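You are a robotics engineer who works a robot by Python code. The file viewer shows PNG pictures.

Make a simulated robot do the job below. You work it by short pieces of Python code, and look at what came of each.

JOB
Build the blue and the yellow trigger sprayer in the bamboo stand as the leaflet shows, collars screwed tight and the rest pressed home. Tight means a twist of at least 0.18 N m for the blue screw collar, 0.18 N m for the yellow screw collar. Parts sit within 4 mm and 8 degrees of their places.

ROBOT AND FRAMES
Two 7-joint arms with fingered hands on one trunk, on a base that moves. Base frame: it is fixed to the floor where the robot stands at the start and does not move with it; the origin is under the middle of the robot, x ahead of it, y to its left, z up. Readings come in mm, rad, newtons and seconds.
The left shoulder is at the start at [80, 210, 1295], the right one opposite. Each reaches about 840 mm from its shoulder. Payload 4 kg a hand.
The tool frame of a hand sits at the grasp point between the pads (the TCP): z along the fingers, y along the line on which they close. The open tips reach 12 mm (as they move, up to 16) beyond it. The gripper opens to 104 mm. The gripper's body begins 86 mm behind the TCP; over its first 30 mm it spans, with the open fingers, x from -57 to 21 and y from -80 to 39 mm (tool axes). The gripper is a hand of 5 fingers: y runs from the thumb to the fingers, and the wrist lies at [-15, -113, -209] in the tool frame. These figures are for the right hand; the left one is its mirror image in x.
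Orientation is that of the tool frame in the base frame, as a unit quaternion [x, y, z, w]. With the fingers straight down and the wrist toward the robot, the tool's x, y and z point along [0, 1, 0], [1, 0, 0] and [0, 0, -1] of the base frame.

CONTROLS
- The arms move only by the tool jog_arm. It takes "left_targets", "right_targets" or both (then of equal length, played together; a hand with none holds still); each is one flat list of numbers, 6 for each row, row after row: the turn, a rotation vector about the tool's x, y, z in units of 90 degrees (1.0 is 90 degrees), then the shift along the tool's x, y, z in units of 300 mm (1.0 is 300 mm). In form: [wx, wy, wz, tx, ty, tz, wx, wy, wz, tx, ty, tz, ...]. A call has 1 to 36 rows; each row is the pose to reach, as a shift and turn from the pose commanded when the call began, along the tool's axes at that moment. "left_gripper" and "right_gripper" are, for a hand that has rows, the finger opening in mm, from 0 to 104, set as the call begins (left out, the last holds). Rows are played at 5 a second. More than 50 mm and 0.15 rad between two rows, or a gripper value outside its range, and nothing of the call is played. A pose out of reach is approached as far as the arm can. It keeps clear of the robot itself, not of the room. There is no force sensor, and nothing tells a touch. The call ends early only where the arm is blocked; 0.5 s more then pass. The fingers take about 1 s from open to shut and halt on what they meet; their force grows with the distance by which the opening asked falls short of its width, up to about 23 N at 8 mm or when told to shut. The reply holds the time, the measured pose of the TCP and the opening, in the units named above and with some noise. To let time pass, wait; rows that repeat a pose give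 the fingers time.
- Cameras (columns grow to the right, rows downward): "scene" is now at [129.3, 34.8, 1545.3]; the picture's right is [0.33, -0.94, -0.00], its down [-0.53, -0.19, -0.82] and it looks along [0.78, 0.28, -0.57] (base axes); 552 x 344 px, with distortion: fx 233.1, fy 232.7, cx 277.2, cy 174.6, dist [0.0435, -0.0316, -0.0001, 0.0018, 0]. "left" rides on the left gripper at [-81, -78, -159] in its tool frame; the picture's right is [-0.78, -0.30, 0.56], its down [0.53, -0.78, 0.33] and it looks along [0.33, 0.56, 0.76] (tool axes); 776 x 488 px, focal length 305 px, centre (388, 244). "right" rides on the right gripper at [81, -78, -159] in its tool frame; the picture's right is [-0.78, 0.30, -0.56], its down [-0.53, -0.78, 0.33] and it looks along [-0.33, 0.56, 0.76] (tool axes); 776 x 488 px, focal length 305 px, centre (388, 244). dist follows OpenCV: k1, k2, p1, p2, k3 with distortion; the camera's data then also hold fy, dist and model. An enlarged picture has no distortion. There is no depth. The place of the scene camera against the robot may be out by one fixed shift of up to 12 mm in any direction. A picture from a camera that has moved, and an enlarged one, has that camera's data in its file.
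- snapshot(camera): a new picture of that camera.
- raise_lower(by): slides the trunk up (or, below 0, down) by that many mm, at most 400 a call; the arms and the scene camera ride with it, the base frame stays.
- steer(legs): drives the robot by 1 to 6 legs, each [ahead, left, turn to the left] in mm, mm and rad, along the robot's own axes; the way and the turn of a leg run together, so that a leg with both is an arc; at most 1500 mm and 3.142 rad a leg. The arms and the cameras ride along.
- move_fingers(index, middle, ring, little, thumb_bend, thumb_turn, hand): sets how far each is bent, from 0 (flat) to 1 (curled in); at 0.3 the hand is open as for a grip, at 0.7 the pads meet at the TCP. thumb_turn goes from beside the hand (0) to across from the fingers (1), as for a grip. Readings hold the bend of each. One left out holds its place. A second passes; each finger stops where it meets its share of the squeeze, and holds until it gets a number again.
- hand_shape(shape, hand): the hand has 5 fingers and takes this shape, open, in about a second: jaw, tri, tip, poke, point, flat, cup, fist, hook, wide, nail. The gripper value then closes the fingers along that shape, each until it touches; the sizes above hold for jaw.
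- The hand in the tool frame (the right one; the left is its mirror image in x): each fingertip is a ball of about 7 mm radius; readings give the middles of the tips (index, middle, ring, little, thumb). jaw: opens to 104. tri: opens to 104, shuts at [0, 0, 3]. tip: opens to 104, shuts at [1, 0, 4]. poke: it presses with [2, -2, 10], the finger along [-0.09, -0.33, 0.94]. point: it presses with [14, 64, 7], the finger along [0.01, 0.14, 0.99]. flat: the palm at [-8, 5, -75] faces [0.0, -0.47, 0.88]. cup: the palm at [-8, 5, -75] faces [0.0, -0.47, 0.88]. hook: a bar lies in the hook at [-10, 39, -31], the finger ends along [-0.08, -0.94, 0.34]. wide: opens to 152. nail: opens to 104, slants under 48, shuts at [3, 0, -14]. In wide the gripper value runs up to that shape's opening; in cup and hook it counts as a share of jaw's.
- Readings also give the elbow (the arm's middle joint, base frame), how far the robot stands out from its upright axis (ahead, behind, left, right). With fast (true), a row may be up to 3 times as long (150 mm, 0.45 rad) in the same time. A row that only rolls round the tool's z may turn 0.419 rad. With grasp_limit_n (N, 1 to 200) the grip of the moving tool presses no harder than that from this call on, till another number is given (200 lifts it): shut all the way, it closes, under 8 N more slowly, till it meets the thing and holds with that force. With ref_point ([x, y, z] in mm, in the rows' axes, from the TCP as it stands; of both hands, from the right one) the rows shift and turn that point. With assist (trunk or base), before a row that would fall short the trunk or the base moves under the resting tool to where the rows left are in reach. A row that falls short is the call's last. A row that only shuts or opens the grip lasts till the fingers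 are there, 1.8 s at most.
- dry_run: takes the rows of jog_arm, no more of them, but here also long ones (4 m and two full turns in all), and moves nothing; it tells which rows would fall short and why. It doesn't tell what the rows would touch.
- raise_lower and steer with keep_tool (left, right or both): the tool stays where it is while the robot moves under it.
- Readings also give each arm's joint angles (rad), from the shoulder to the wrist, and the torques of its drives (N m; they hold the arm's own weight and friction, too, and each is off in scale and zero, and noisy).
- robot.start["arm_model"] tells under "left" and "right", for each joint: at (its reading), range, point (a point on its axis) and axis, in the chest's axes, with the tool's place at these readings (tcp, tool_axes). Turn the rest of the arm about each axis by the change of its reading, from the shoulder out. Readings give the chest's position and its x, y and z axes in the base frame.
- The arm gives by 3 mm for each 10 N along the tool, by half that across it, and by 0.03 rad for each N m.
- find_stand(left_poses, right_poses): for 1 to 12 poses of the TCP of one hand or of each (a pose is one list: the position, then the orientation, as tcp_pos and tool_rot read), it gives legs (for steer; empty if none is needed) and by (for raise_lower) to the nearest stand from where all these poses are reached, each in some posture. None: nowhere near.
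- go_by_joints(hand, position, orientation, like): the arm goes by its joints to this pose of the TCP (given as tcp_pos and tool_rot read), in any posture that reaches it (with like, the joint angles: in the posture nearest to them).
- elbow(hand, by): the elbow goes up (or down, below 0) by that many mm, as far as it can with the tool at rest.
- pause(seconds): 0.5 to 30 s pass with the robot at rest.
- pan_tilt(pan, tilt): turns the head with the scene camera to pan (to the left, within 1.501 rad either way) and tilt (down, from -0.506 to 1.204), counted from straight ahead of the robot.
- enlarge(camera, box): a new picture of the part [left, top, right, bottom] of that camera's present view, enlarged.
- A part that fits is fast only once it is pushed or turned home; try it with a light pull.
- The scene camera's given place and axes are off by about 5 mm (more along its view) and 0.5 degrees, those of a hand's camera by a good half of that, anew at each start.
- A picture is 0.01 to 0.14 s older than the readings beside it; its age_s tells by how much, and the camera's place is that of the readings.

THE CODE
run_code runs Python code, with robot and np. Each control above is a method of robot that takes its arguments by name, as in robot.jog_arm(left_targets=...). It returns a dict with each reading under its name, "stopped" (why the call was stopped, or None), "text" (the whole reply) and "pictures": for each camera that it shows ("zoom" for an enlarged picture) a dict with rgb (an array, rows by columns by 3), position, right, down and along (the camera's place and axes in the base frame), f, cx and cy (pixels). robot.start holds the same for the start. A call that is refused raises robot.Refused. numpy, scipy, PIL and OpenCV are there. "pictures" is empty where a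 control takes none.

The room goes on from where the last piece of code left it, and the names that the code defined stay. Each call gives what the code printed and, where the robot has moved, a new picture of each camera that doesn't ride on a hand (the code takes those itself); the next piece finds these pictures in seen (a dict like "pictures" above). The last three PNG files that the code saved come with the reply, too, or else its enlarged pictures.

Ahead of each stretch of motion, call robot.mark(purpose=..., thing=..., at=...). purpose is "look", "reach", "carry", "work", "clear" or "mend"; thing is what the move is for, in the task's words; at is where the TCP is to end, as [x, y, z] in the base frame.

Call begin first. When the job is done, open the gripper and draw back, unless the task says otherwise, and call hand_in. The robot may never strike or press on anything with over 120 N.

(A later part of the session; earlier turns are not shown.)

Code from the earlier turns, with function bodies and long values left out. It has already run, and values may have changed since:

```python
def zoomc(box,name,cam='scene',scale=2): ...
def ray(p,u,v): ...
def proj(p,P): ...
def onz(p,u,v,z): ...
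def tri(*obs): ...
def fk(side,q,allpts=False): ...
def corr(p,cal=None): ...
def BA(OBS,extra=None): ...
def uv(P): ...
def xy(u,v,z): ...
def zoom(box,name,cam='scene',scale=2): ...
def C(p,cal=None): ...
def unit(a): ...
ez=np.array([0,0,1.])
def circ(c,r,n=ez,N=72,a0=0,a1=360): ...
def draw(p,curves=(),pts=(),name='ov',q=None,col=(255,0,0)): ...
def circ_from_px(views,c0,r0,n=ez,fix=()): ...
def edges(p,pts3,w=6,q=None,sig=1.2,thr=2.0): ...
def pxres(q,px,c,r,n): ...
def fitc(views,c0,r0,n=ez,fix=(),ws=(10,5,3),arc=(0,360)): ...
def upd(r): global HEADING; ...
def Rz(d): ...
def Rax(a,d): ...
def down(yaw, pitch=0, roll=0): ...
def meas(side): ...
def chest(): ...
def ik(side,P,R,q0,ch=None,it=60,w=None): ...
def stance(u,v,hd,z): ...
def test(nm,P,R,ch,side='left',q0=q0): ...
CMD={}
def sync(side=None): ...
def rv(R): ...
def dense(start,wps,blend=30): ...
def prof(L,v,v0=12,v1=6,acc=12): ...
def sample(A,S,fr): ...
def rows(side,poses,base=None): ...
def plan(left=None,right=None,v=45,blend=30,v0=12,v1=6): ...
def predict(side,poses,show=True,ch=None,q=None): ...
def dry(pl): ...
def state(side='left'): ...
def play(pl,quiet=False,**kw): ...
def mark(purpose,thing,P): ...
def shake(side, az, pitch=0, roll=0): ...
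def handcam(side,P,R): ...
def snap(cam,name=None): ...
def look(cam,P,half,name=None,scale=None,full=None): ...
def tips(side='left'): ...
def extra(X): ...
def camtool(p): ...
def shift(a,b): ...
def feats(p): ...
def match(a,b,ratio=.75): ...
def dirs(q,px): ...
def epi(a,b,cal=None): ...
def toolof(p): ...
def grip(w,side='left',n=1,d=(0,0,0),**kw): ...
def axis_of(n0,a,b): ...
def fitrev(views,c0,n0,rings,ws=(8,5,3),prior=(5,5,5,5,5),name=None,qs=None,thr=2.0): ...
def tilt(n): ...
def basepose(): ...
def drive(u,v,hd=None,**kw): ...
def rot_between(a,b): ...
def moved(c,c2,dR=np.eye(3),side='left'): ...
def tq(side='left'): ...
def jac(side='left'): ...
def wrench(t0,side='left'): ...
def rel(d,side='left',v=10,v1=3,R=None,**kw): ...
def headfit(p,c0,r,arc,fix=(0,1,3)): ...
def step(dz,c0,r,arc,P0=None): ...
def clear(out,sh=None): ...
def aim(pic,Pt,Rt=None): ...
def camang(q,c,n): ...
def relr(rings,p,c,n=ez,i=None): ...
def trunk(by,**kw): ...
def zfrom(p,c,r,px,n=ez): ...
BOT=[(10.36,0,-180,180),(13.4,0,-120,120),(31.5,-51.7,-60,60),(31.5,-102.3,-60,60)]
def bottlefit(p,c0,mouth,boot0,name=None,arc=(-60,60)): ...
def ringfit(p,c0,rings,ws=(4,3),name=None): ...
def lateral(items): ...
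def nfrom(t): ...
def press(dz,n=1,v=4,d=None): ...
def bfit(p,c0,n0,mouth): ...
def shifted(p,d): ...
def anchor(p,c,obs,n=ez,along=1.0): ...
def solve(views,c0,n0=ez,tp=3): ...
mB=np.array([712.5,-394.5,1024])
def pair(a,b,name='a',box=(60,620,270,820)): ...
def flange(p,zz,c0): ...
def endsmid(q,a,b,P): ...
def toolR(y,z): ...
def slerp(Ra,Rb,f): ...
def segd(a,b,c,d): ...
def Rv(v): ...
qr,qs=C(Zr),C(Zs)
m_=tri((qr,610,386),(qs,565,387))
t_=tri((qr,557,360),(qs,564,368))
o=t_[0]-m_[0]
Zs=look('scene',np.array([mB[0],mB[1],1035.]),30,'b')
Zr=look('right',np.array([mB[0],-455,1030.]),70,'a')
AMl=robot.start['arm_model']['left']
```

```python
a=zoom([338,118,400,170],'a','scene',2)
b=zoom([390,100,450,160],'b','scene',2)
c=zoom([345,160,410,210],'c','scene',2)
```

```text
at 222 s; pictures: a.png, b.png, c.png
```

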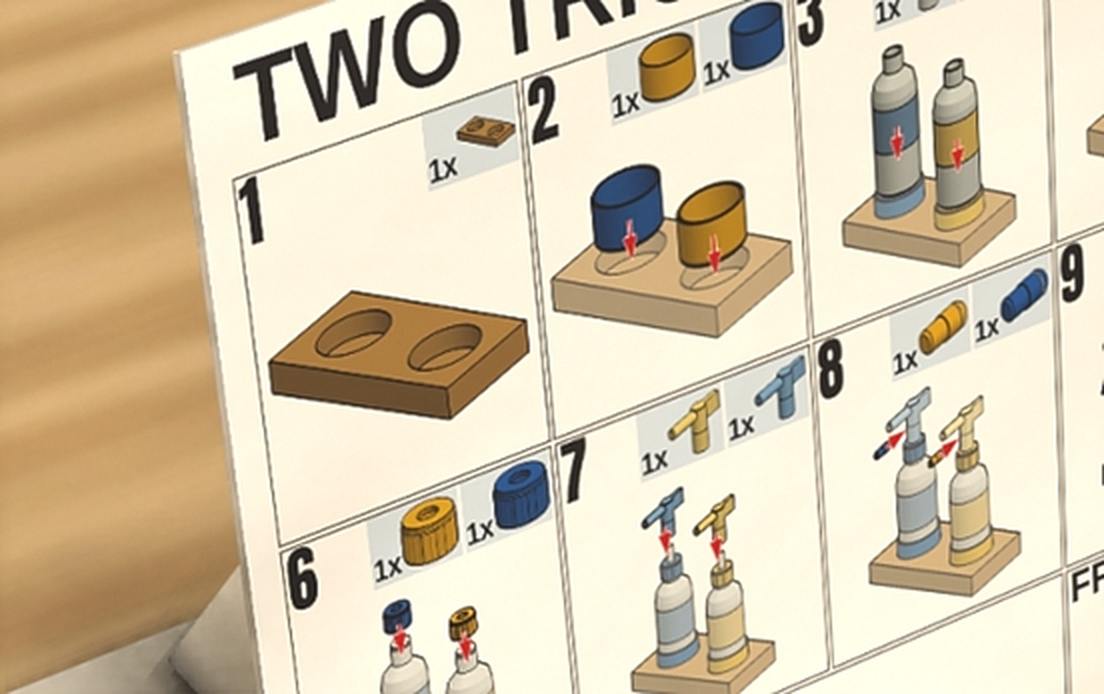

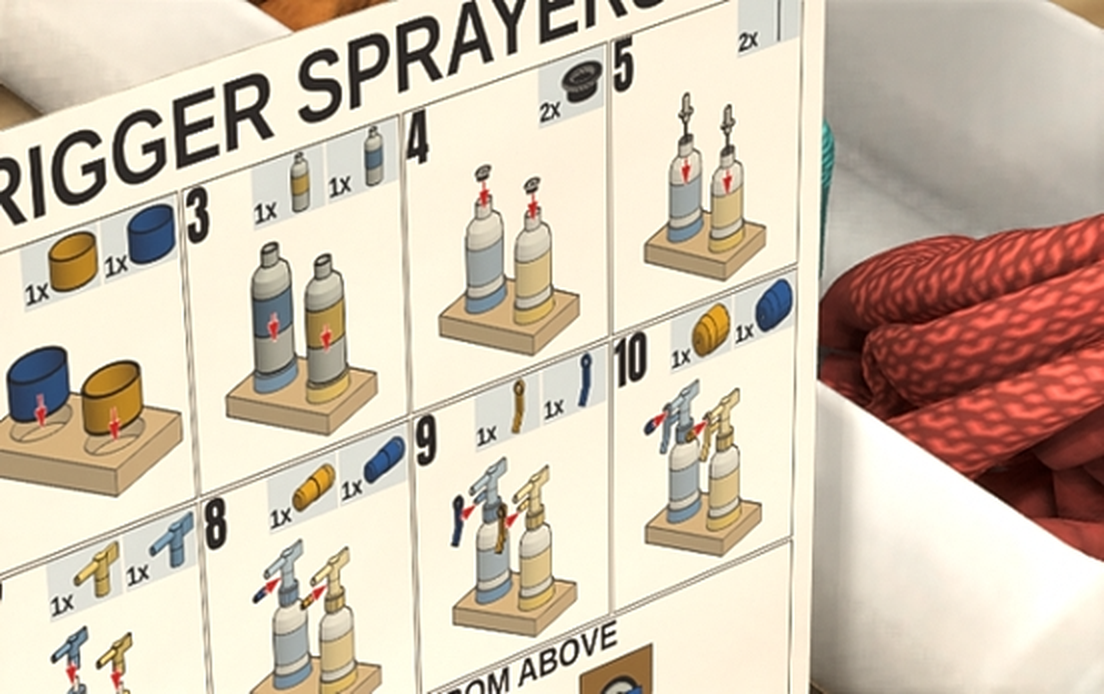

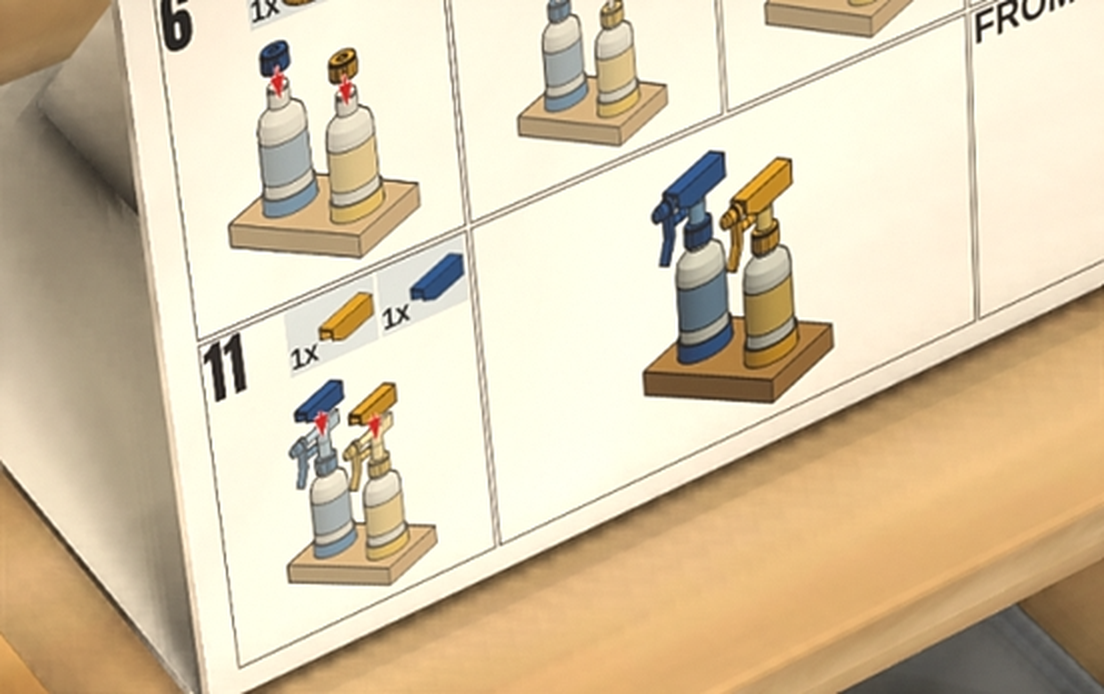

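```python
print(down(0),down(30))
c0,Rch=chest()
def sweep(P,ch,yaws,side='left',q0=None,Rf=None,show=True):
    q=np.array(q0 if q0 is not None else [0.367,0.445,0.073,2.161,0.251,-1.995,-0.265]); res=[]
    for y in yaws:
        R=down(y) if Rf is None else Rf(y)
        q,e,pts=ik(side,np.array(P,float),R,q,ch)
        res.append((y,e,q.copy(),pts))
    return res
r_=ik('left',np.array([713,-518,1020.]),down(-40),np.array([0.367,0.445,0.073,2.161,0.251,-1.995,-0.265]),(c0,Rch))
print(r_)
```

```text
[[ 0.  1.  0.]
 [ 1.  0.  0.]
 [ 0.  0. -1.]] [[-0.5   0.87  0.  ]
 [ 0.87  0.5   0.  ]
 [ 0.    0.   -1.  ]]
(array([-0.22,  0.65, -0.25,  1.5 , -0.17, -1.58,  0.5 ]), np.float64(0.005968627657304145), array([[ 481.26,  -59.9 , 1373.45],
       [ 481.26,  -59.84, 1303.45],
       [ 510.55, -105.94, 1231.95],
       [ 574.89, -197.6 , 1053.2 ],
       [ 590.08, -266.88, 1120.85],
       [ 635.8 , -433.61, 1229.25],
       [ 668.01, -460.65, 1173.36]]))
at 222 s; pictures: none, as the robot has not moved
```

```python
nY=np.array([715,-518.3]); nB=np.array([711,-394.8])
for cz in (1303,1380,1440):
  ch=(np.array([c0[0],c0[1],cz]),Rch)
  for nm,n in (('Y',nY),('B',nB)):
    for zt in (1020,):
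      P=[n[0],n[1],zt]
      up=sweep(P,ch,np.arange(-40,150,10)); dn=sweep(P,ch,np.arange(-40,-250,-10))
      ok=lambda r:r[1]<0.5
      u_=[r for r in up if ok(r)]; d__=[r for r in dn if ok(r)]
      print(cz,nm,zt,[r[0] for r in d__[::-1]],[r[0] for r in u_])
ch=(np.array([c0[0],c0[1],1380]),Rch)
for n in (nY,nB):
  P=[n[0],n[1],1020]
  for r in sweep(P,ch,np.arange(-40,-200,-20))[::-1]+sweep(P,ch,np.arange(-20,130,20)):
    print(r[0],round(r[1],1),np.round(r[2],2),r[3][3].round(),r[3][5].round())
```

```text
1303 Y 1020 [np.int64(-180), np.int64(-170), np.int64(-160), np.int64(-150), np.int64(-140), np.int64(-130), np.int64(-120), np.int64(-110), np.int64(-100), np.int64(-90), np.int64(-80), np.int64(-70), np.int64(-60), np.int64(-50), np.int64(-40)] [np.int64(-40), np.int64(-30), np.int64(-20), np.int64(-10), np.int64(0), np.int64(10), np.int64(20), np.int64(30), np.int64(40), np.int64(50), np.int64(60), np.int64(70)]
1303 B 1020 [np.int64(-240), np.int64(-230), np.int64(-220), np.int64(-210), np.int64(-200), np.int64(-190), np.int64(-180), np.int64(-170), np.int64(-160), np.int64(-150), np.int64(-140), np.int64(-130), np.int64(-120), np.int64(-110), np.int64(-100), np.int64(-90), np.int64(-80), np.int64(-70), np.int64(-60), np.int64(-50), np.int64(-40)] [np.int64(-40), np.int64(-30), np.int64(-20), np.int64(-10), np.int64(0), np.int64(10), np.int64(20), np.int64(30), np.int64(40), np.int64(50), np.int64(60), np.int64(70), np.int64(80), np.int64(90), np.int64(100), np.int64(110), np.int64(120), np.int64(130), np.int64(140)]
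1380 Y 1020 [np.int64(-170), np.int64(-160), np.int64(-150), np.int64(-140), np.int64(-130), np.int64(-120), np.int64(-110), np.int64(-100), np.int64(-90), np.int64(-80), np.int64(-70), np.int64(-60), np.int64(-50), np.int64(-40)] [np.int64(-40), np.int64(-30), np.int64(-20), np.int64(-10), np.int64(0), np.int64(10), np.int64(20), np.int64(30), np.int64(40), np.int64(50), np.int64(60)]
1380 B 1020 [np.int64(-240), np.int64(-230), np.int64(-220), np.int64(-210), np.int64(-200), np.int64(-190), np.int64(-180), np.int64(-170), np.int64(-160), np.int64(-150), np.int64(-140), np.int64(-130), np.int64(-120), np.int64(-110), np.int64(-100), np.int64(-90), np.int64(-80), np.int64(-70), np.int64(-60), np.int64(-50), np.int64(-40)] [np.int64(-40), np.int64(-30), np.int64(-20), np.int64(-10), np.int64(0), np.int64(10), np.int64(20), np.int64(30), np.int64(40), np.int64(50), np.int64(60), np.int64(70), np.int64(80), np.int64(90), np.int64(100), np.int64(110), np.int64(120), np.int64(130), np.int64(140)]
1440 Y 1020 [np.int64(-160), np.int64(-150), np.int64(-140), np.int64(-130), np.int64(-120), np.int64(-110), np.int64(-100), np.int64(-90), np.int64(-80), np.int64(-70), np.int64(-60), np.int64(-50), np.int64(-40)] [np.int64(-40), np.int64(-30), np.int64(-20), np.int64(-10), np.int64(0), np.int64(10), np.int64(20), np.int64(30), np.int64(40), np.int64(50)]
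1440 B 1020 [np.int64(-240), np.int64(-230), np.int64(-220), np.int64(-210), np.int64(-200), np.int64(-190), np.int64(-180), np.int64(-170), np.int64(-160), np.int64(-150), np.int64(-140), np.int64(-130), np.int64(-120), np.int64(-110), np.int64(-100), np.int64(-90), np.int64(-80), np.int64(-70), np.int64(-60), np.int64(-50), np.int64(-40)] [np.int64(-40), np.int64(-30), np.int64(-20), np.int64(-10), np.int64(0), np.int64(10), np.int64(20), np.int64(30), np.int64(40), np.int64(50), np.int64(60), np.int64(70), np.int64(80), np.int64(90), np.int64(100), np.int64(110), np.int64(120), np.int64(130)]
-180 11.5 [-0.12  1.26 -0.46  0.14  0.97 -1.74 -2.18] [ 661. -275. 1271.] [ 823. -525. 1232.]
-160 0.0 [-0.02  1.09 -0.4   0.46  0.98 -1.68 -1.79] [ 665. -240. 1225.] [ 827. -494. 1229.]
-140 0.0 [ 0.04  0.91 -0.35  0.79  0.92 -1.58 -1.42] [ 653. -206. 1181.] [ 812. -457. 1229.]
-120 0.0 [ 0.06  0.76 -0.32  1.04  0.79 -1.46 -1.07] [ 631. -182. 1150.] [ 785. -428. 1229.]
-100 0.0 [ 0.04  0.64 -0.29  1.24  0.6  -1.35 -0.71] [ 606. -165. 1128.] [ 750. -409. 1229.]
-80 0.0 [-0.02  0.55 -0.28  1.37  0.35 -1.28 -0.31] [ 583. -157. 1115.] [ 710. -404. 1229.]
-60 0.0 [-0.11  0.51 -0.27  1.42  0.06 -1.27  0.12] [ 567. -157. 1109.] [ 671. -413. 1229.]
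-40 0.0 [-0.21  0.52 -0.26  1.4  -0.2  -1.36  0.55] [ 559. -169. 1111.] [ 638. -434. 1229.]
-20 0.0 [-0.3   0.59 -0.27  1.3  -0.38 -1.5   0.94] [ 557. -191. 1120.] [ 614. -465. 1229.]
0 0.0 [-0.4   0.69 -0.23  1.14 -0.49 -1.66  1.28] [ 553. -221. 1137.] [ 602. -503. 1229.]
20 0.0 [-0.47  0.82 -0.16  0.91 -0.54 -1.79  1.6 ] [ 550. -255. 1162.] [ 603. -543. 1229.]
40 0.0 [-0.51  0.98 -0.07  0.63 -0.54 -1.87  1.92] [ 549. -289. 1198.] [ 619. -580. 1229.]
60 0.1 [-0.5   1.21  0.04  0.21 -0.52 -1.86  2.29] [ 558. -323. 1256.] [ 645. -609. 1229.]
80 30.5 [-0.46  1.22  0.08  0.21 -0.41 -1.94  2.58] [ 569. -321. 1260.] [ 671. -603. 1237.]
100 51.0 [-0.48  1.28  1.02  0.21 -1.17 -1.94  2.81] [ 550. -336. 1285.] [ 703. -592. 1243.]
120 139.1 [-0.39  1.3   1.02  0.21 -1.17 -1.99  2.81] [ 576. -330. 1290.] [ 752. -572. 1253.]
-180 0.0 [ 0.3   0.87 -0.69  0.96  1.12 -1.98 -1.94] [ 683. -150. 1176.] [ 825. -410. 1229.]
-160 0.3 [ 0.21  0.71 -0.3   1.13  0.86 -1.98 -1.72] [ 636. -152. 1140.] [ 823. -370. 1229.]
-140 0.3 [ 0.23  0.58 -0.23  1.31  0.81 -1.87 -1.45] [ 611. -134. 1119.] [ 808. -333. 1229.]
-120 0.3 [ 0.23  0.46 -0.18  1.49  0.72 -1.74 -1.18] [ 581. -118. 1103.] [ 781. -304. 1229.]
-100 0.0 [ 0.19  0.34 -0.15  1.64  0.58 -1.59 -0.88] [ 551. -103. 1091.] [ 746. -286. 1229.]
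-80 0.0 [ 0.14  0.24 -0.15  1.77  0.38 -1.45 -0.53] [ 525.  -89. 1084.] [ 706. -280. 1229.]
-60 0.0 [ 0.05  0.18 -0.18  1.84  0.11 -1.38 -0.12] [ 510.  -80. 1082.] [ 667. -289. 1229.]
-40 0.1 [-0.04  0.18 -0.22  1.85 -0.18 -1.41  0.33] [ 507.  -81. 1082.] [ 634. -310. 1229.]
-20 0.0 [-0.13  0.23 -0.26  1.79 -0.4  -1.55  0.75] [ 516.  -96. 1084.] [ 610. -342. 1229.]
0 0.0 [-0.22  0.33 -0.27  1.67 -0.54 -1.75  1.11] [ 528. -123. 1090.] [ 598. -380. 1229.]
20 0.3 [-0.3   0.44 -0.23  1.52 -0.59 -1.94  1.42] [ 537. -155. 1101.] [ 599. -420. 1229.]
40 0.1 [-0.83  0.61  0.57  1.34 -1.01 -1.9   1.52] [ 464. -218. 1125.] [ 614. -456. 1229.]
60 0.0 [-0.9   0.83  0.91  1.16 -1.27 -1.89  1.75] [ 441. -270. 1169.] [ 641. -486. 1229.]
80 0.4 [-0.8   0.95  0.98  0.99 -1.3  -1.99  2.07] [ 462. -297. 1196.] [ 676. -504. 1229.]
100 0.0 [-0.73  1.1   1.23  0.86 -1.44 -1.99  2.38] [ 478. -325. 1240.] [ 716. -509. 1229.]
120 0.3 [-0.63  1.22  1.46  0.78 -1.51 -1.99  2.69] [ 505. -340. 1275.] [ 755. -501. 1229.]
at 222 s; pictures: none, as the robot has not moved
```

```python
cY=np.array([795.5,-158.7,883.5])
Rg=down(-10)
OFF=np.array([1.3,2.0,0])
Pg=np.array([cY[0],cY[1],879.])-Rg@OFF+np.array([0,2.5,0])
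mark('reach','yellow screw collar',Pg)
upd(robot.hand_shape(shape='tri',hand='left'))
Rc=CMD['left'][1]
W=[(np.array([760,-270,1075.]),slerp(Rc,Rg,0.5)),(Pg+np.array([0,0,90]),Rg),(Pg+np.array([0,0,38]),Rg)]
out=predict('left',W); print(clear(out))
pl=plan(left=W,v=45); dry(pl)
play(pl,left_gripper=52,grasp_limit_n=12)
Zl=look('left',cY,40,'a'); print(tips())
Zr=look('right',meas('left')[0]+np.array([0,0,20]),70,'b')
```

```text
0 err 0 [ 0.14  0.22  0.11  2.3   0.01 -1.78  0.52] elb [ 518.  -90. 1007.] wr [ 657. -165. 1263.]
  1 err 0 [ 0.28 -0.05  0.19  2.16 -0.07 -1.48  0.12] elb [ 450.  -47. 1005.] wr [ 684. -123. 1178.]
  2 err 0 [ 0.28 -0.15  0.19  2.05 -0.07 -1.26  0.16] elb [ 422.  -31. 1010.] wr [ 684. -123. 1126.]
(999, None)
11 rows; every row is in reach
left fingertips at the last pose, as now bent (base frame): [[864.0, -53.0, 912.0], [864.0, -36.0, 911.0], [801.0, -19.0, 971.0], [801.0, -8.0, 978.0], [749.0, -42.0, 914.0]]
t 226.0 left tcp [ 793.4 -160.8  917.1] meas-cmd [ 0.1 -3.7  0.1] rot [ 0.07 -0.09  0.08] open 51.7 q [0.255, -0.164, 0.188, 2.059, -0.08, -1.258, 0.178] elb [ 424.  -29. 1012.] chest z 1303.2
[[ 824.32 -175.56  913.23]
 [ 827.67 -157.57  913.16]
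 [ 791.44 -135.58  972.43]
 [ 792.04 -123.92  979.64]
 [ 760.66 -155.29  914.25]]
at 226 s; pictures: scene, a.png, b.png
```

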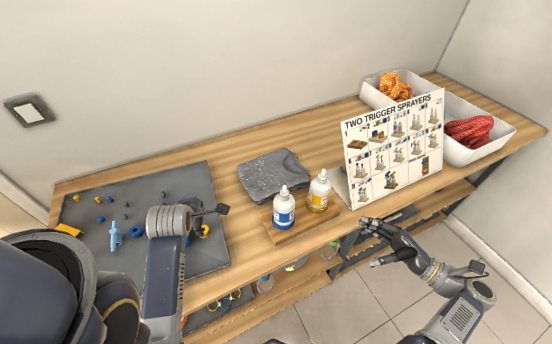

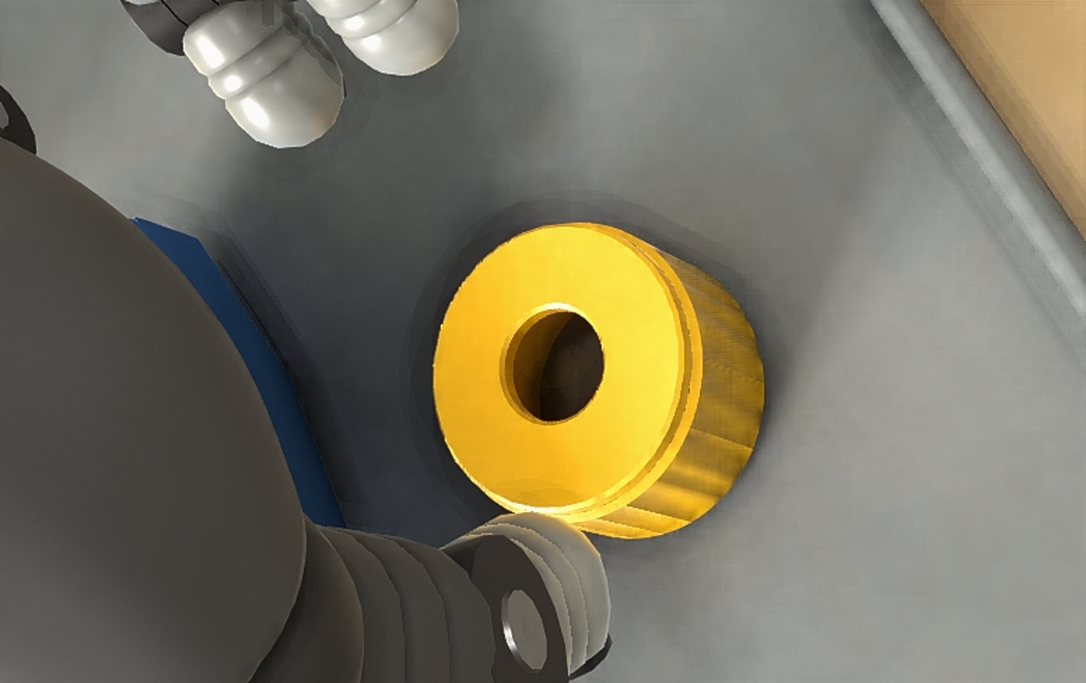

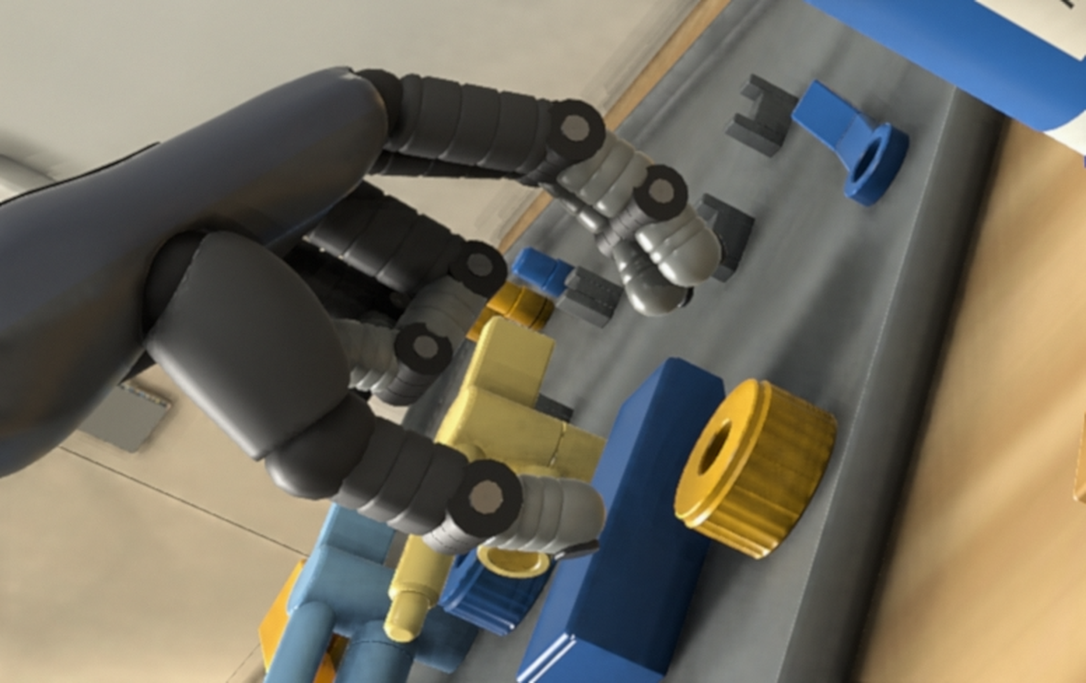

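```python
pm,Rm=meas('left'); qr=C(Zr); ql=C(Zl)
def ontool(q,px,xs):
    o,d=ray(q,*px); o=Rm.T@(o-pm); d=Rm.T@d; s=(xs-o[0])/d[0]; return o+s*d
for nm,px,xs in (('ringPIP',(482,265),20),('ringDIP',(423,347),20),('iPIP',(576,128),-18),('iDIP',(660,192),-17),('thIP',(487,497),-8),('itip',(690,248),-8),('thtip',(572,515),0)):
    print(nm,ontool(qr,px,xs))
print((Rm.T@(tips()-pm).T).T)
top=[(434,372),(470,276),(560,225),(640,262),(680,350),(655,450),(560,507),(470,475)]
hole=[(502,365),(556,303),(605,355),(553,424)]
for pts in (top,hole):
    A=np.array([onz(ql,*p,883.5) for p in pts])
    M=np.c_[2*A[:,:2],np.ones(len(A))]; s=np.linalg.lstsq(M,(A[:,:2]**2).sum(1),rcond=None)[0]
    print(s[:2],np.sqrt(s[2]+s[0]**2+s[1]**2))
draw(Zl,[circ(cY,16.2),circ(cY-2*ez,17.3),circ(cY-20*ez,17.3),circ(cY,7)],name='a',q=ql)
```

```text
ringPIP [ 20.    22.94 -37.04]
ringDIP [ 20.    -2.02 -40.92]
iPIP [-18.    41.28 -38.07]
iDIP [-17.    36.94 -13.58]
thIP [ -8.   -42.88 -19.59]
itip [-8.   33.27  0.54]
thtip [  0.   -34.31   0.93]
[[ -9.2  33.    3.9]
 [  9.1  33.2   4. ]
 [ 24.6  -6.2 -55.3]
 [ 36.2  -7.6 -62.5]
 [ -0.2 -33.2   2.8]]
[ 792.19 -158.06] 16.627785676440297
[ 792.3  -158.23] 7.063426925572899
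at 226 s; pictures: a.png
```

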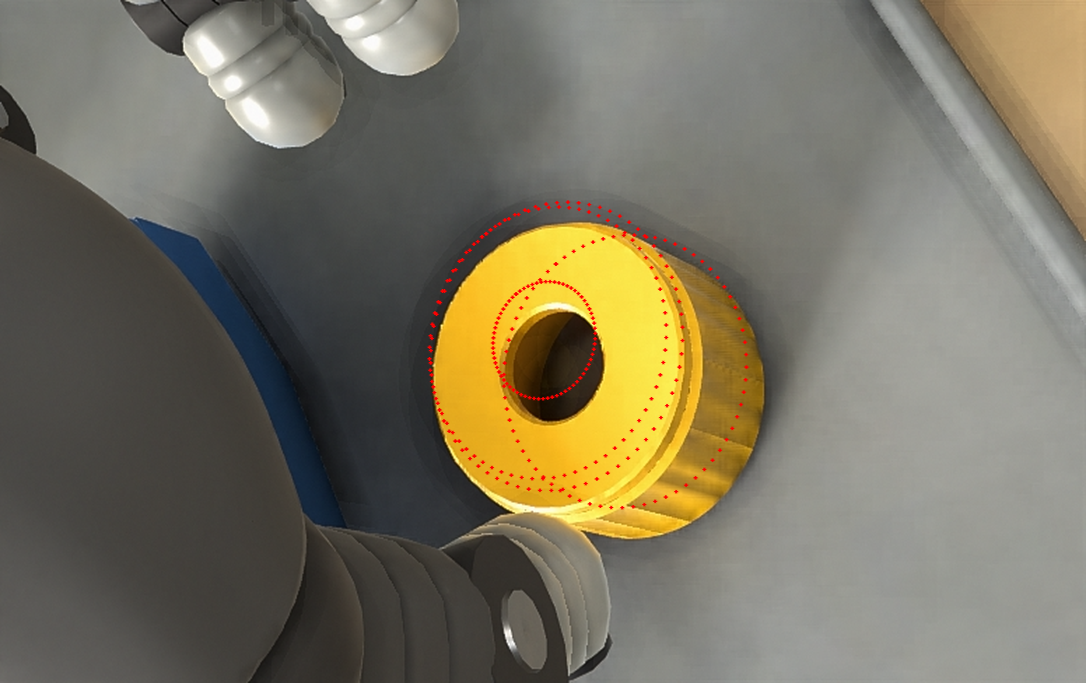

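```python
cY=np.array([792.2,-158.1,883.5])
P,R=aim(Zl,np.array([cY[0],cY[1],879.3])-Rg@np.array([0.5,1.0,0]),Rg); print(P-CMD['left'][0])
play(plan(left=[(P+np.array([0,0,22]),R),(P,R)],v=14,blend=8,v1=4))
grip(0,n=2,grasp_limit_n=12)
pm,Rm=meas('left'); print((Rm.T@(tips()-pm).T).T)
Zl=look('left',cY,40,'a')
Zr=look('right',cY,40,'b')
```

```text
[ -0.86   0.88 -36.87]
t 227.1 left tcp [ 791.9 -160.2  878.4] meas-cmd [-0.6 -3.9 -1.7] rot [ 0.07 -0.09  0.08] open 51.7 q [0.253, -0.215, 0.182, 1.965, -0.086, -1.115, 0.204] elb [ 411.  -22. 1013.] chest z 1303.2
t 228.8 left tcp [ 791.6 -160.4  878.5] meas-cmd [-0.8 -4.1 -1.6] rot [-0.03 -0.16  0.08] open 29.0 q [0.253, -0.215, 0.182, 1.967, -0.086, -1.115, 0.206] elb [ 411.  -22. 1013.] chest z 1303.2
[[ -7.8  20.8   3.9]
 [  9.   20.6   4. ]
 [ 25.8  -7.  -59.6]
 [ 36.2  -7.9 -65.3]
 [ -0.9 -23.5   2.7]]
at 229 s; pictures: scene, a.png, b.png
```

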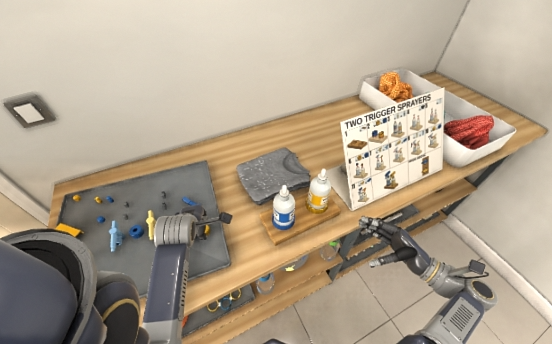

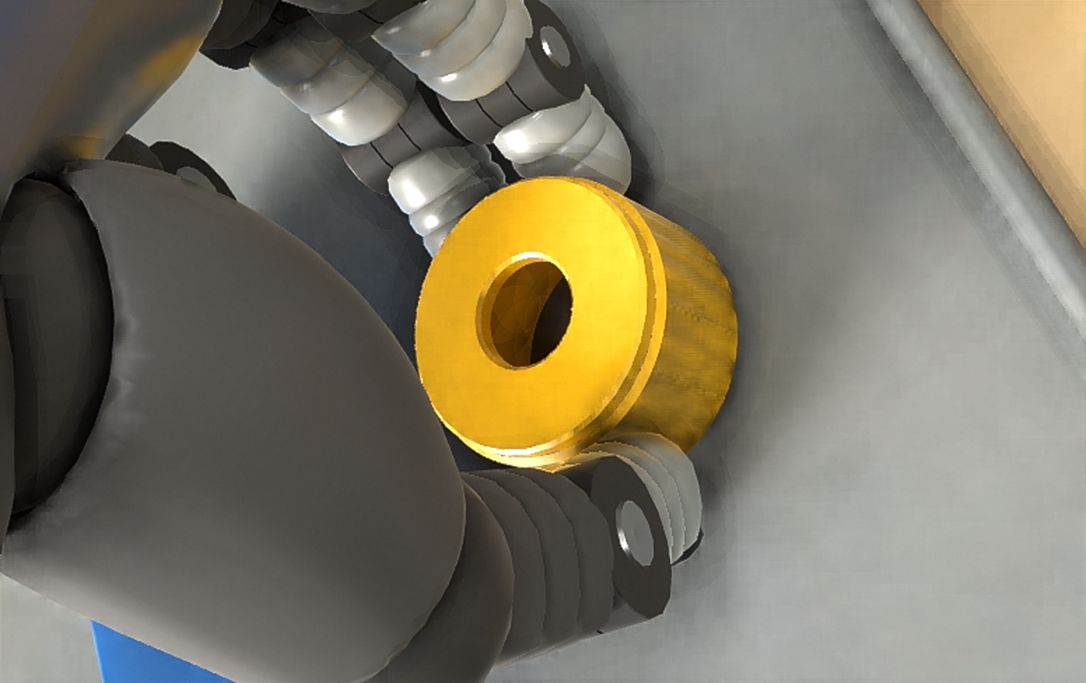

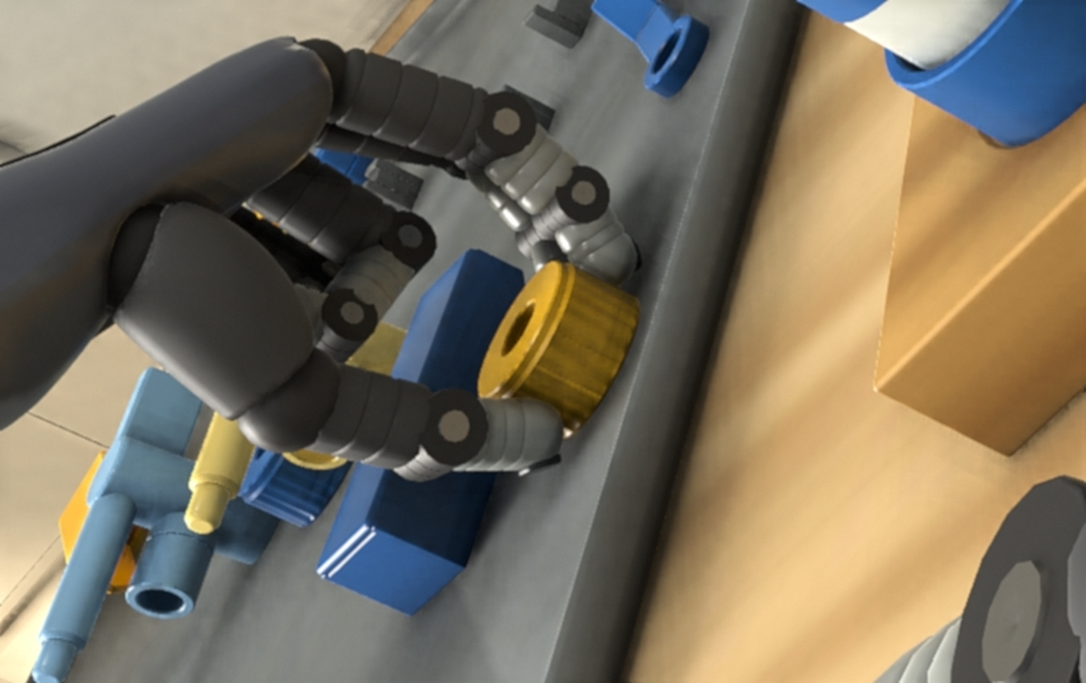

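```python
mark('carry','yellow screw collar',np.array([715,-518,1080.]))
trunk(95)
state('left'); state('right'); print(CMD)
Zl=look('left',meas('left')[0],40,'a')
```

```text
trunk moved 93.39999999999986 {'left': array([ 0.7, -4. , -1.7]), 'right': array([-1.2,  1.3,  0. ])}
t 230.5 left tcp [ 793.2 -160.3  973.4] meas-cmd [ 0.7 -4.  -1.7] rot [ 0.07 -0.09  0.08] open 27.7 q [0.29, -0.213, 0.148, 1.965, -0.089, -1.115, 0.199] elb [ 409.  -21. 1109.] chest z 1396.6
t 230.5 right tcp [ 521.1 -539.2 1063. ] meas-cmd [-1.2  1.3  0. ] rot [-0.07  0.15  0.02] open 103.8 q [-0.478, 0.377, 1.292, 1.157, 1.107, -1.852, -0.298] elb [ 297. -371. 1114.] chest z 1396.6
{'left': (array([ 792.44, -156.26,  975.13]), array([[ 0.17,  0.98,  0.  ],
       [ 0.98, -0.17,  0.  ],
       [ 0.  ,  0.  , -1.  ]])), 'right': (array([ 522.36, -540.5 , 1063.  ]), array([[ 0.  ,  0.87,  0.5 ],
       [ 0.  , -0.5 ,  0.87],
       [ 1.  ,  0.  ,  0.  ]]))}
at 230 s; pictures: scene, a.png
```

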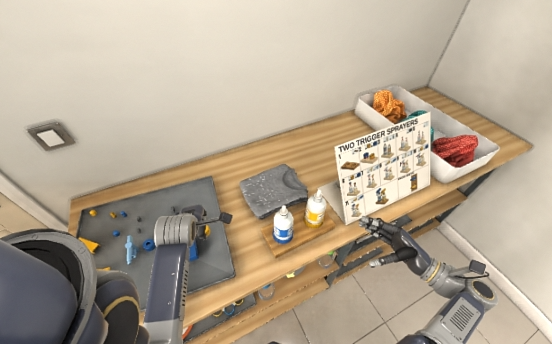

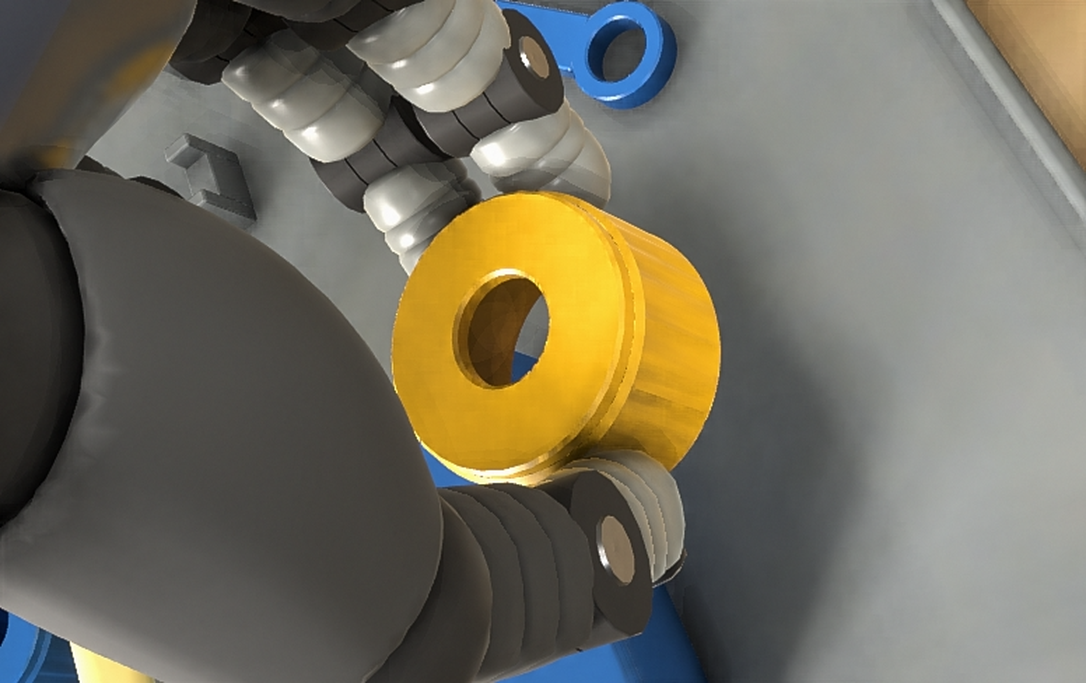

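```python
RrY=shake('right',25); print(RrY)
bY=np.array([715.,-518.3,966.])
PrY=bY-RrY@np.array([0,0,2.])
RlY=down(15)
PlY=np.array([715.,-518.3+3,1086.])
Rc=CMD['left'][1]; Rrc=CMD['right'][1]
WL=[(np.array([780,-230,1070.]),slerp(Rc,RlY,0.2)),(np.array([740,-400,1100.]),slerp(Rc,RlY,0.7)),(PlY,RlY)]
WR=[(PrY-130*RrY[:,2]+np.array([0,0,20]),slerp(Rrc,RrY,0.8)),(PrY-45*RrY[:,2],RrY)]
print(WR[0][0],WR[1][0])
o1=predict('left',WL); o2=predict('right',WR+[(PrY,RrY)])
pl=plan(left=WL,right=WR,v=42); dry(pl)
dry({'left':[(PlY,RlY),(PlY-ez*65,RlY)]+[(PlY-ez*65,down(y)) for y in (-15,-45,-75,-105,-135,-150)]})
```

```text
[[ 0.    0.42  0.91]
 [ 0.   -0.91  0.42]
 [ 1.    0.    0.  ]]
[ 595.37 -574.09  986.  ] [ 672.4  -538.16  966.  ]
  0 err 0 [ 0.17  0.06 -0.06  2.1  -0.33 -1.6   0.48] elb [ 481.  -57. 1096.] wr [ 668. -205. 1279.]
  1 err 0 [-0.19  0.53 -0.27  1.64 -0.53 -1.94  1.1 ] elb [ 564. -168. 1129.] wr [ 626. -400. 1309.]
  2 err 0 [-0.41  0.84 -0.25  1.06 -0.49 -1.89  1.46] elb [ 565. -254. 1183.] wr [ 602. -530. 1295.]
  0 err 0 [-0.81  0.37  1.56  0.96  1.34 -1.26 -0.6 ] elb [ 293. -334. 1117.] wr [ 358. -589.  971.]
  1 err 0 [-0.96  0.49  1.66  0.8   1.45 -1.03 -0.86] elb [ 323. -312. 1133.] wr [ 435. -524.  951.]
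  2 err 0 [-0.92  0.57  1.64  0.69  1.44 -0.97 -0.97] elb [ 344. -316. 1144.] wr [ 476. -505.  951.]
13 rows; every row is in reach
left fingertips at the last pose, as now bent (base frame): [[804.0, -410.0, 1080.0], [797.0, -394.0, 1080.0], [769.0, -389.0, 1149.0], [763.0, -378.0, 1154.0], [762.0, -420.0, 1081.0]]
right fingertips at the last pose, as now bent (base frame): [[776.0, -482.0, 973.0], [778.0, -482.0, 956.0], [774.0, -484.0, 939.0], [757.0, -493.0, 924.0], [711.0, -384.0, 967.0]]
8 rows; every row is in reach
left fingertips at the last pose, as now bent (base frame): [[762.0, -416.0, 1015.0], [773.0, -430.0, 1015.0], [801.0, -427.0, 1084.0], [809.0, -436.0, 1089.0], [800.0, -395.0, 1016.0]]
at 230 s; pictures: scene
```

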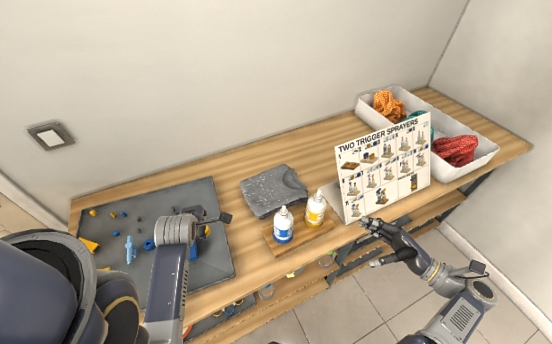

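```python
upd(robot.hand_shape(shape='tri',hand='right'))
play(pl,right_gripper=88)
Zr=look('right',np.array([715,-518,990.]),110,'a')
Zl=look('left',np.array([715,-518,1060.]),40,'b')
```

```text
t 234.5 left tcp [ 718.3 -519.4 1084.3] meas-cmd [ 3.3 -4.1 -1.7] rot [ 0.   0.  -0.3] open 27.5 q [-0.445, 0.838, -0.192, 1.065, -0.532, -1.876, 1.443] elb [ 557. -259. 1179.] chest z 1397.1
t 234.5 right tcp [ 671.1 -537.1  967. ] meas-cmd [-1.3  1.1  1. ] rot [0.24 0.04 0.32] open 87.1 q [-1.004, 0.496, 1.717, 0.834, 1.428, -1.04, -0.838] elb [ 323. -304. 1135.] chest z 1397.1
at 234 s; pictures: scene, a.png, b.png
```

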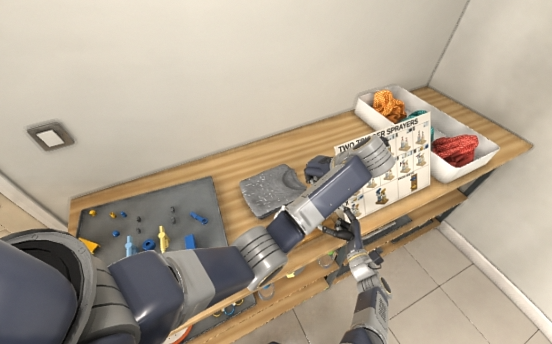

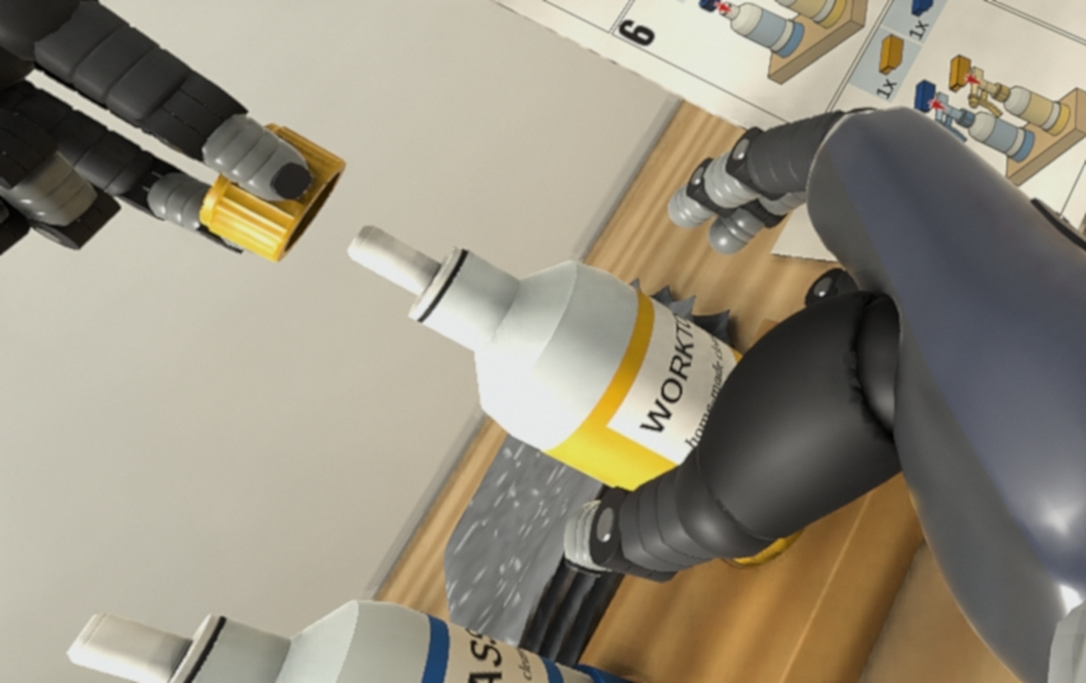

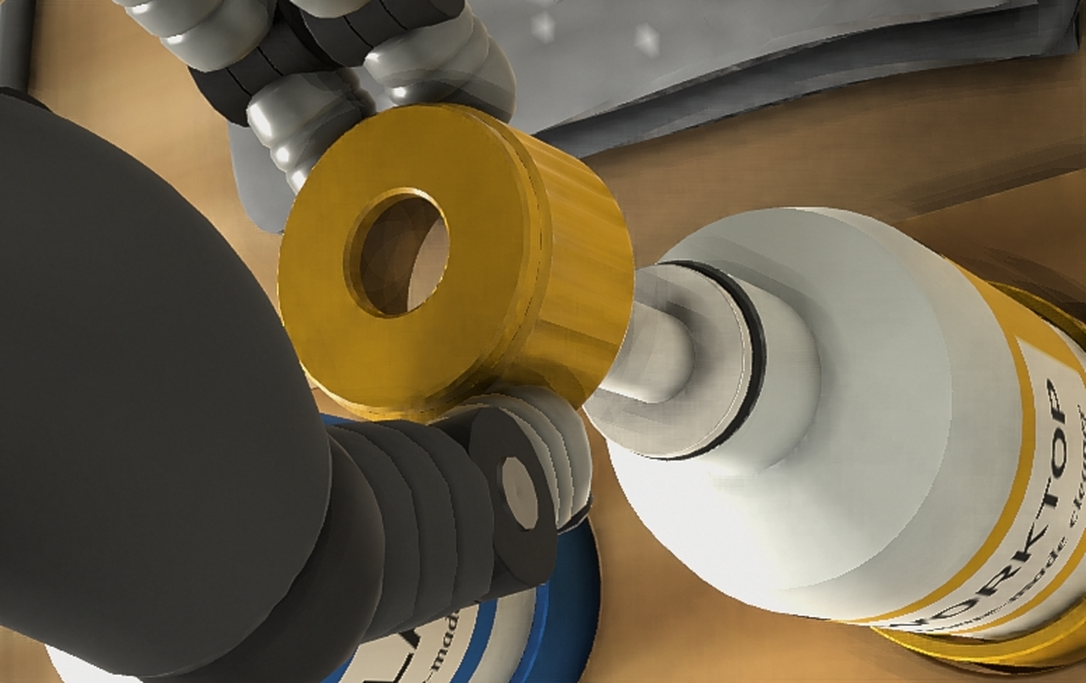

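```python
qr,ql=C(Zr),C(Zl)
f_=tri((qr,437,286),(ql,662,360)); print(f_)
print(BOT)
c=f_[0]
draw(Zr,[circ(c,12.6),circ(c-ez*24,13.4),circ(np.array([c[0],c[1],984]),31),circ(np.array([c[0],c[1],966]),31),circ(c+ez*24.5,4.3)],name='a',q=qr)
draw(Zl,[circ(c,12.6),circ(c-ez*24,13.4),circ(np.array([c[0],c[1],984]),31),circ(np.array([c[0],c[1],966]),31)],name='b',q=ql)
print(toolof(Zr)[0],toolof(Zl)[0])
```

```text
(array([ 717.73, -517.54, 1028.2 ]), [0.7, 0.7])
[(10.36, 0, -180, 180), (13.4, 0, -120, 120), (31.5, -51.7, -60, 60), (31.5, -102.3, -60, 60)]
[ 669.94 -535.61  967.84] [ 717.13 -519.37 1084.56]
at 234 s; pictures: a.png, b.png
```

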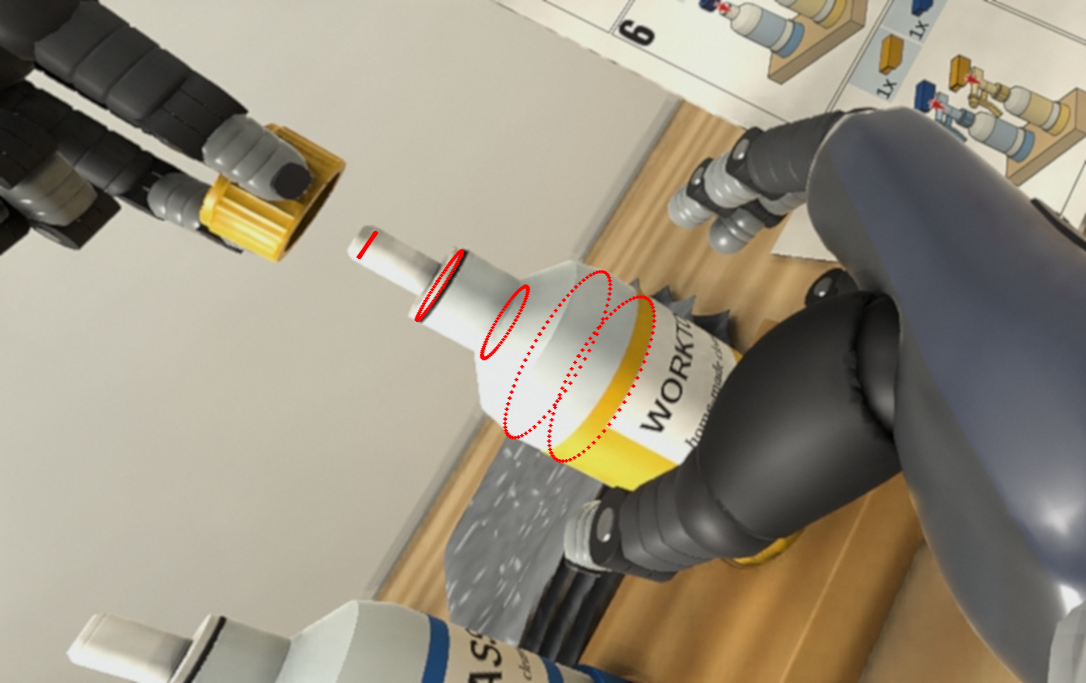

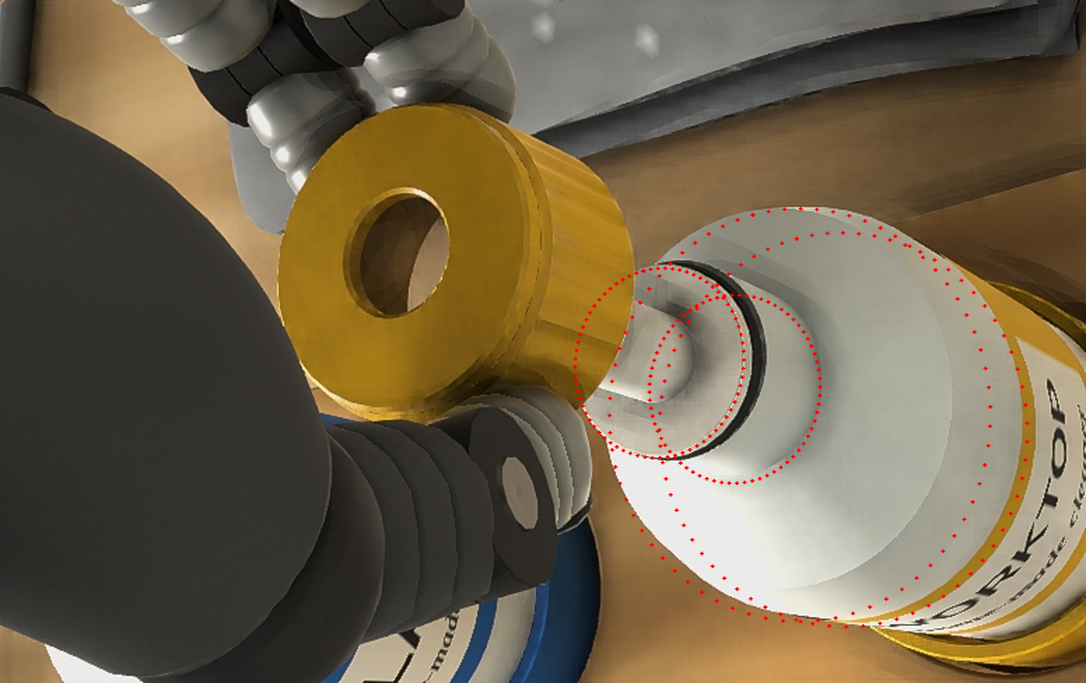

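```python
bY=np.array([717.7,-517.5,961.])
P,R=aim(Zr,bY-RrY@np.array([0,0.5,2.5]),RrY); print(P-CMD['right'][0])
mark('reach','yellow bottle (steady it)',P)
play(plan(right=[(P,R)],v=14,v1=4),right_gripper=76)
Zr0=look('right',np.array([715,-518,1010.]),70,'a')
grip(0,side='right',n=2,grasp_limit_n=16)
pm,Rm=meas('right'); print((Rm.T@(tips('right')-pm).T).T)
Zr=look('right',np.array([715,-518,1010.]),70,'b')
Zl=look('left',np.array([715,-518,1060.]),40,'c')
```

```text
[45.29 17.51 -6.84]
t 235.8 right tcp [ 715.8 -521.1  960.4] meas-cmd [-1.9 -0.4  1.2] rot [0.24 0.04 0.32] open 75.4 q [-0.888, 0.574, 1.663, 0.653, 1.415, -0.986, -0.988] elb [ 349. -321. 1148.] chest z 1397.1
t 237.6 right tcp [ 715.8 -520.7  960.7] meas-cmd [-1.9 -0.   1.5] rot [0.24 0.04 0.32] open 54.5 q [-0.89, 0.576, 1.663, 0.653, 1.415, -0.986, -0.986] elb [ 349. -321. 1148.] chest z 1397.1
[[  8.7  33.5   4.1]
 [ -9.3  33.7   5.2]
 [-25.4  -7.2 -61.6]
 [-36.4  -6.7 -66.8]
 [ -0.4 -35.9   3.5]]
at 238 s; pictures: scene, a.png, b.png, c.png
```

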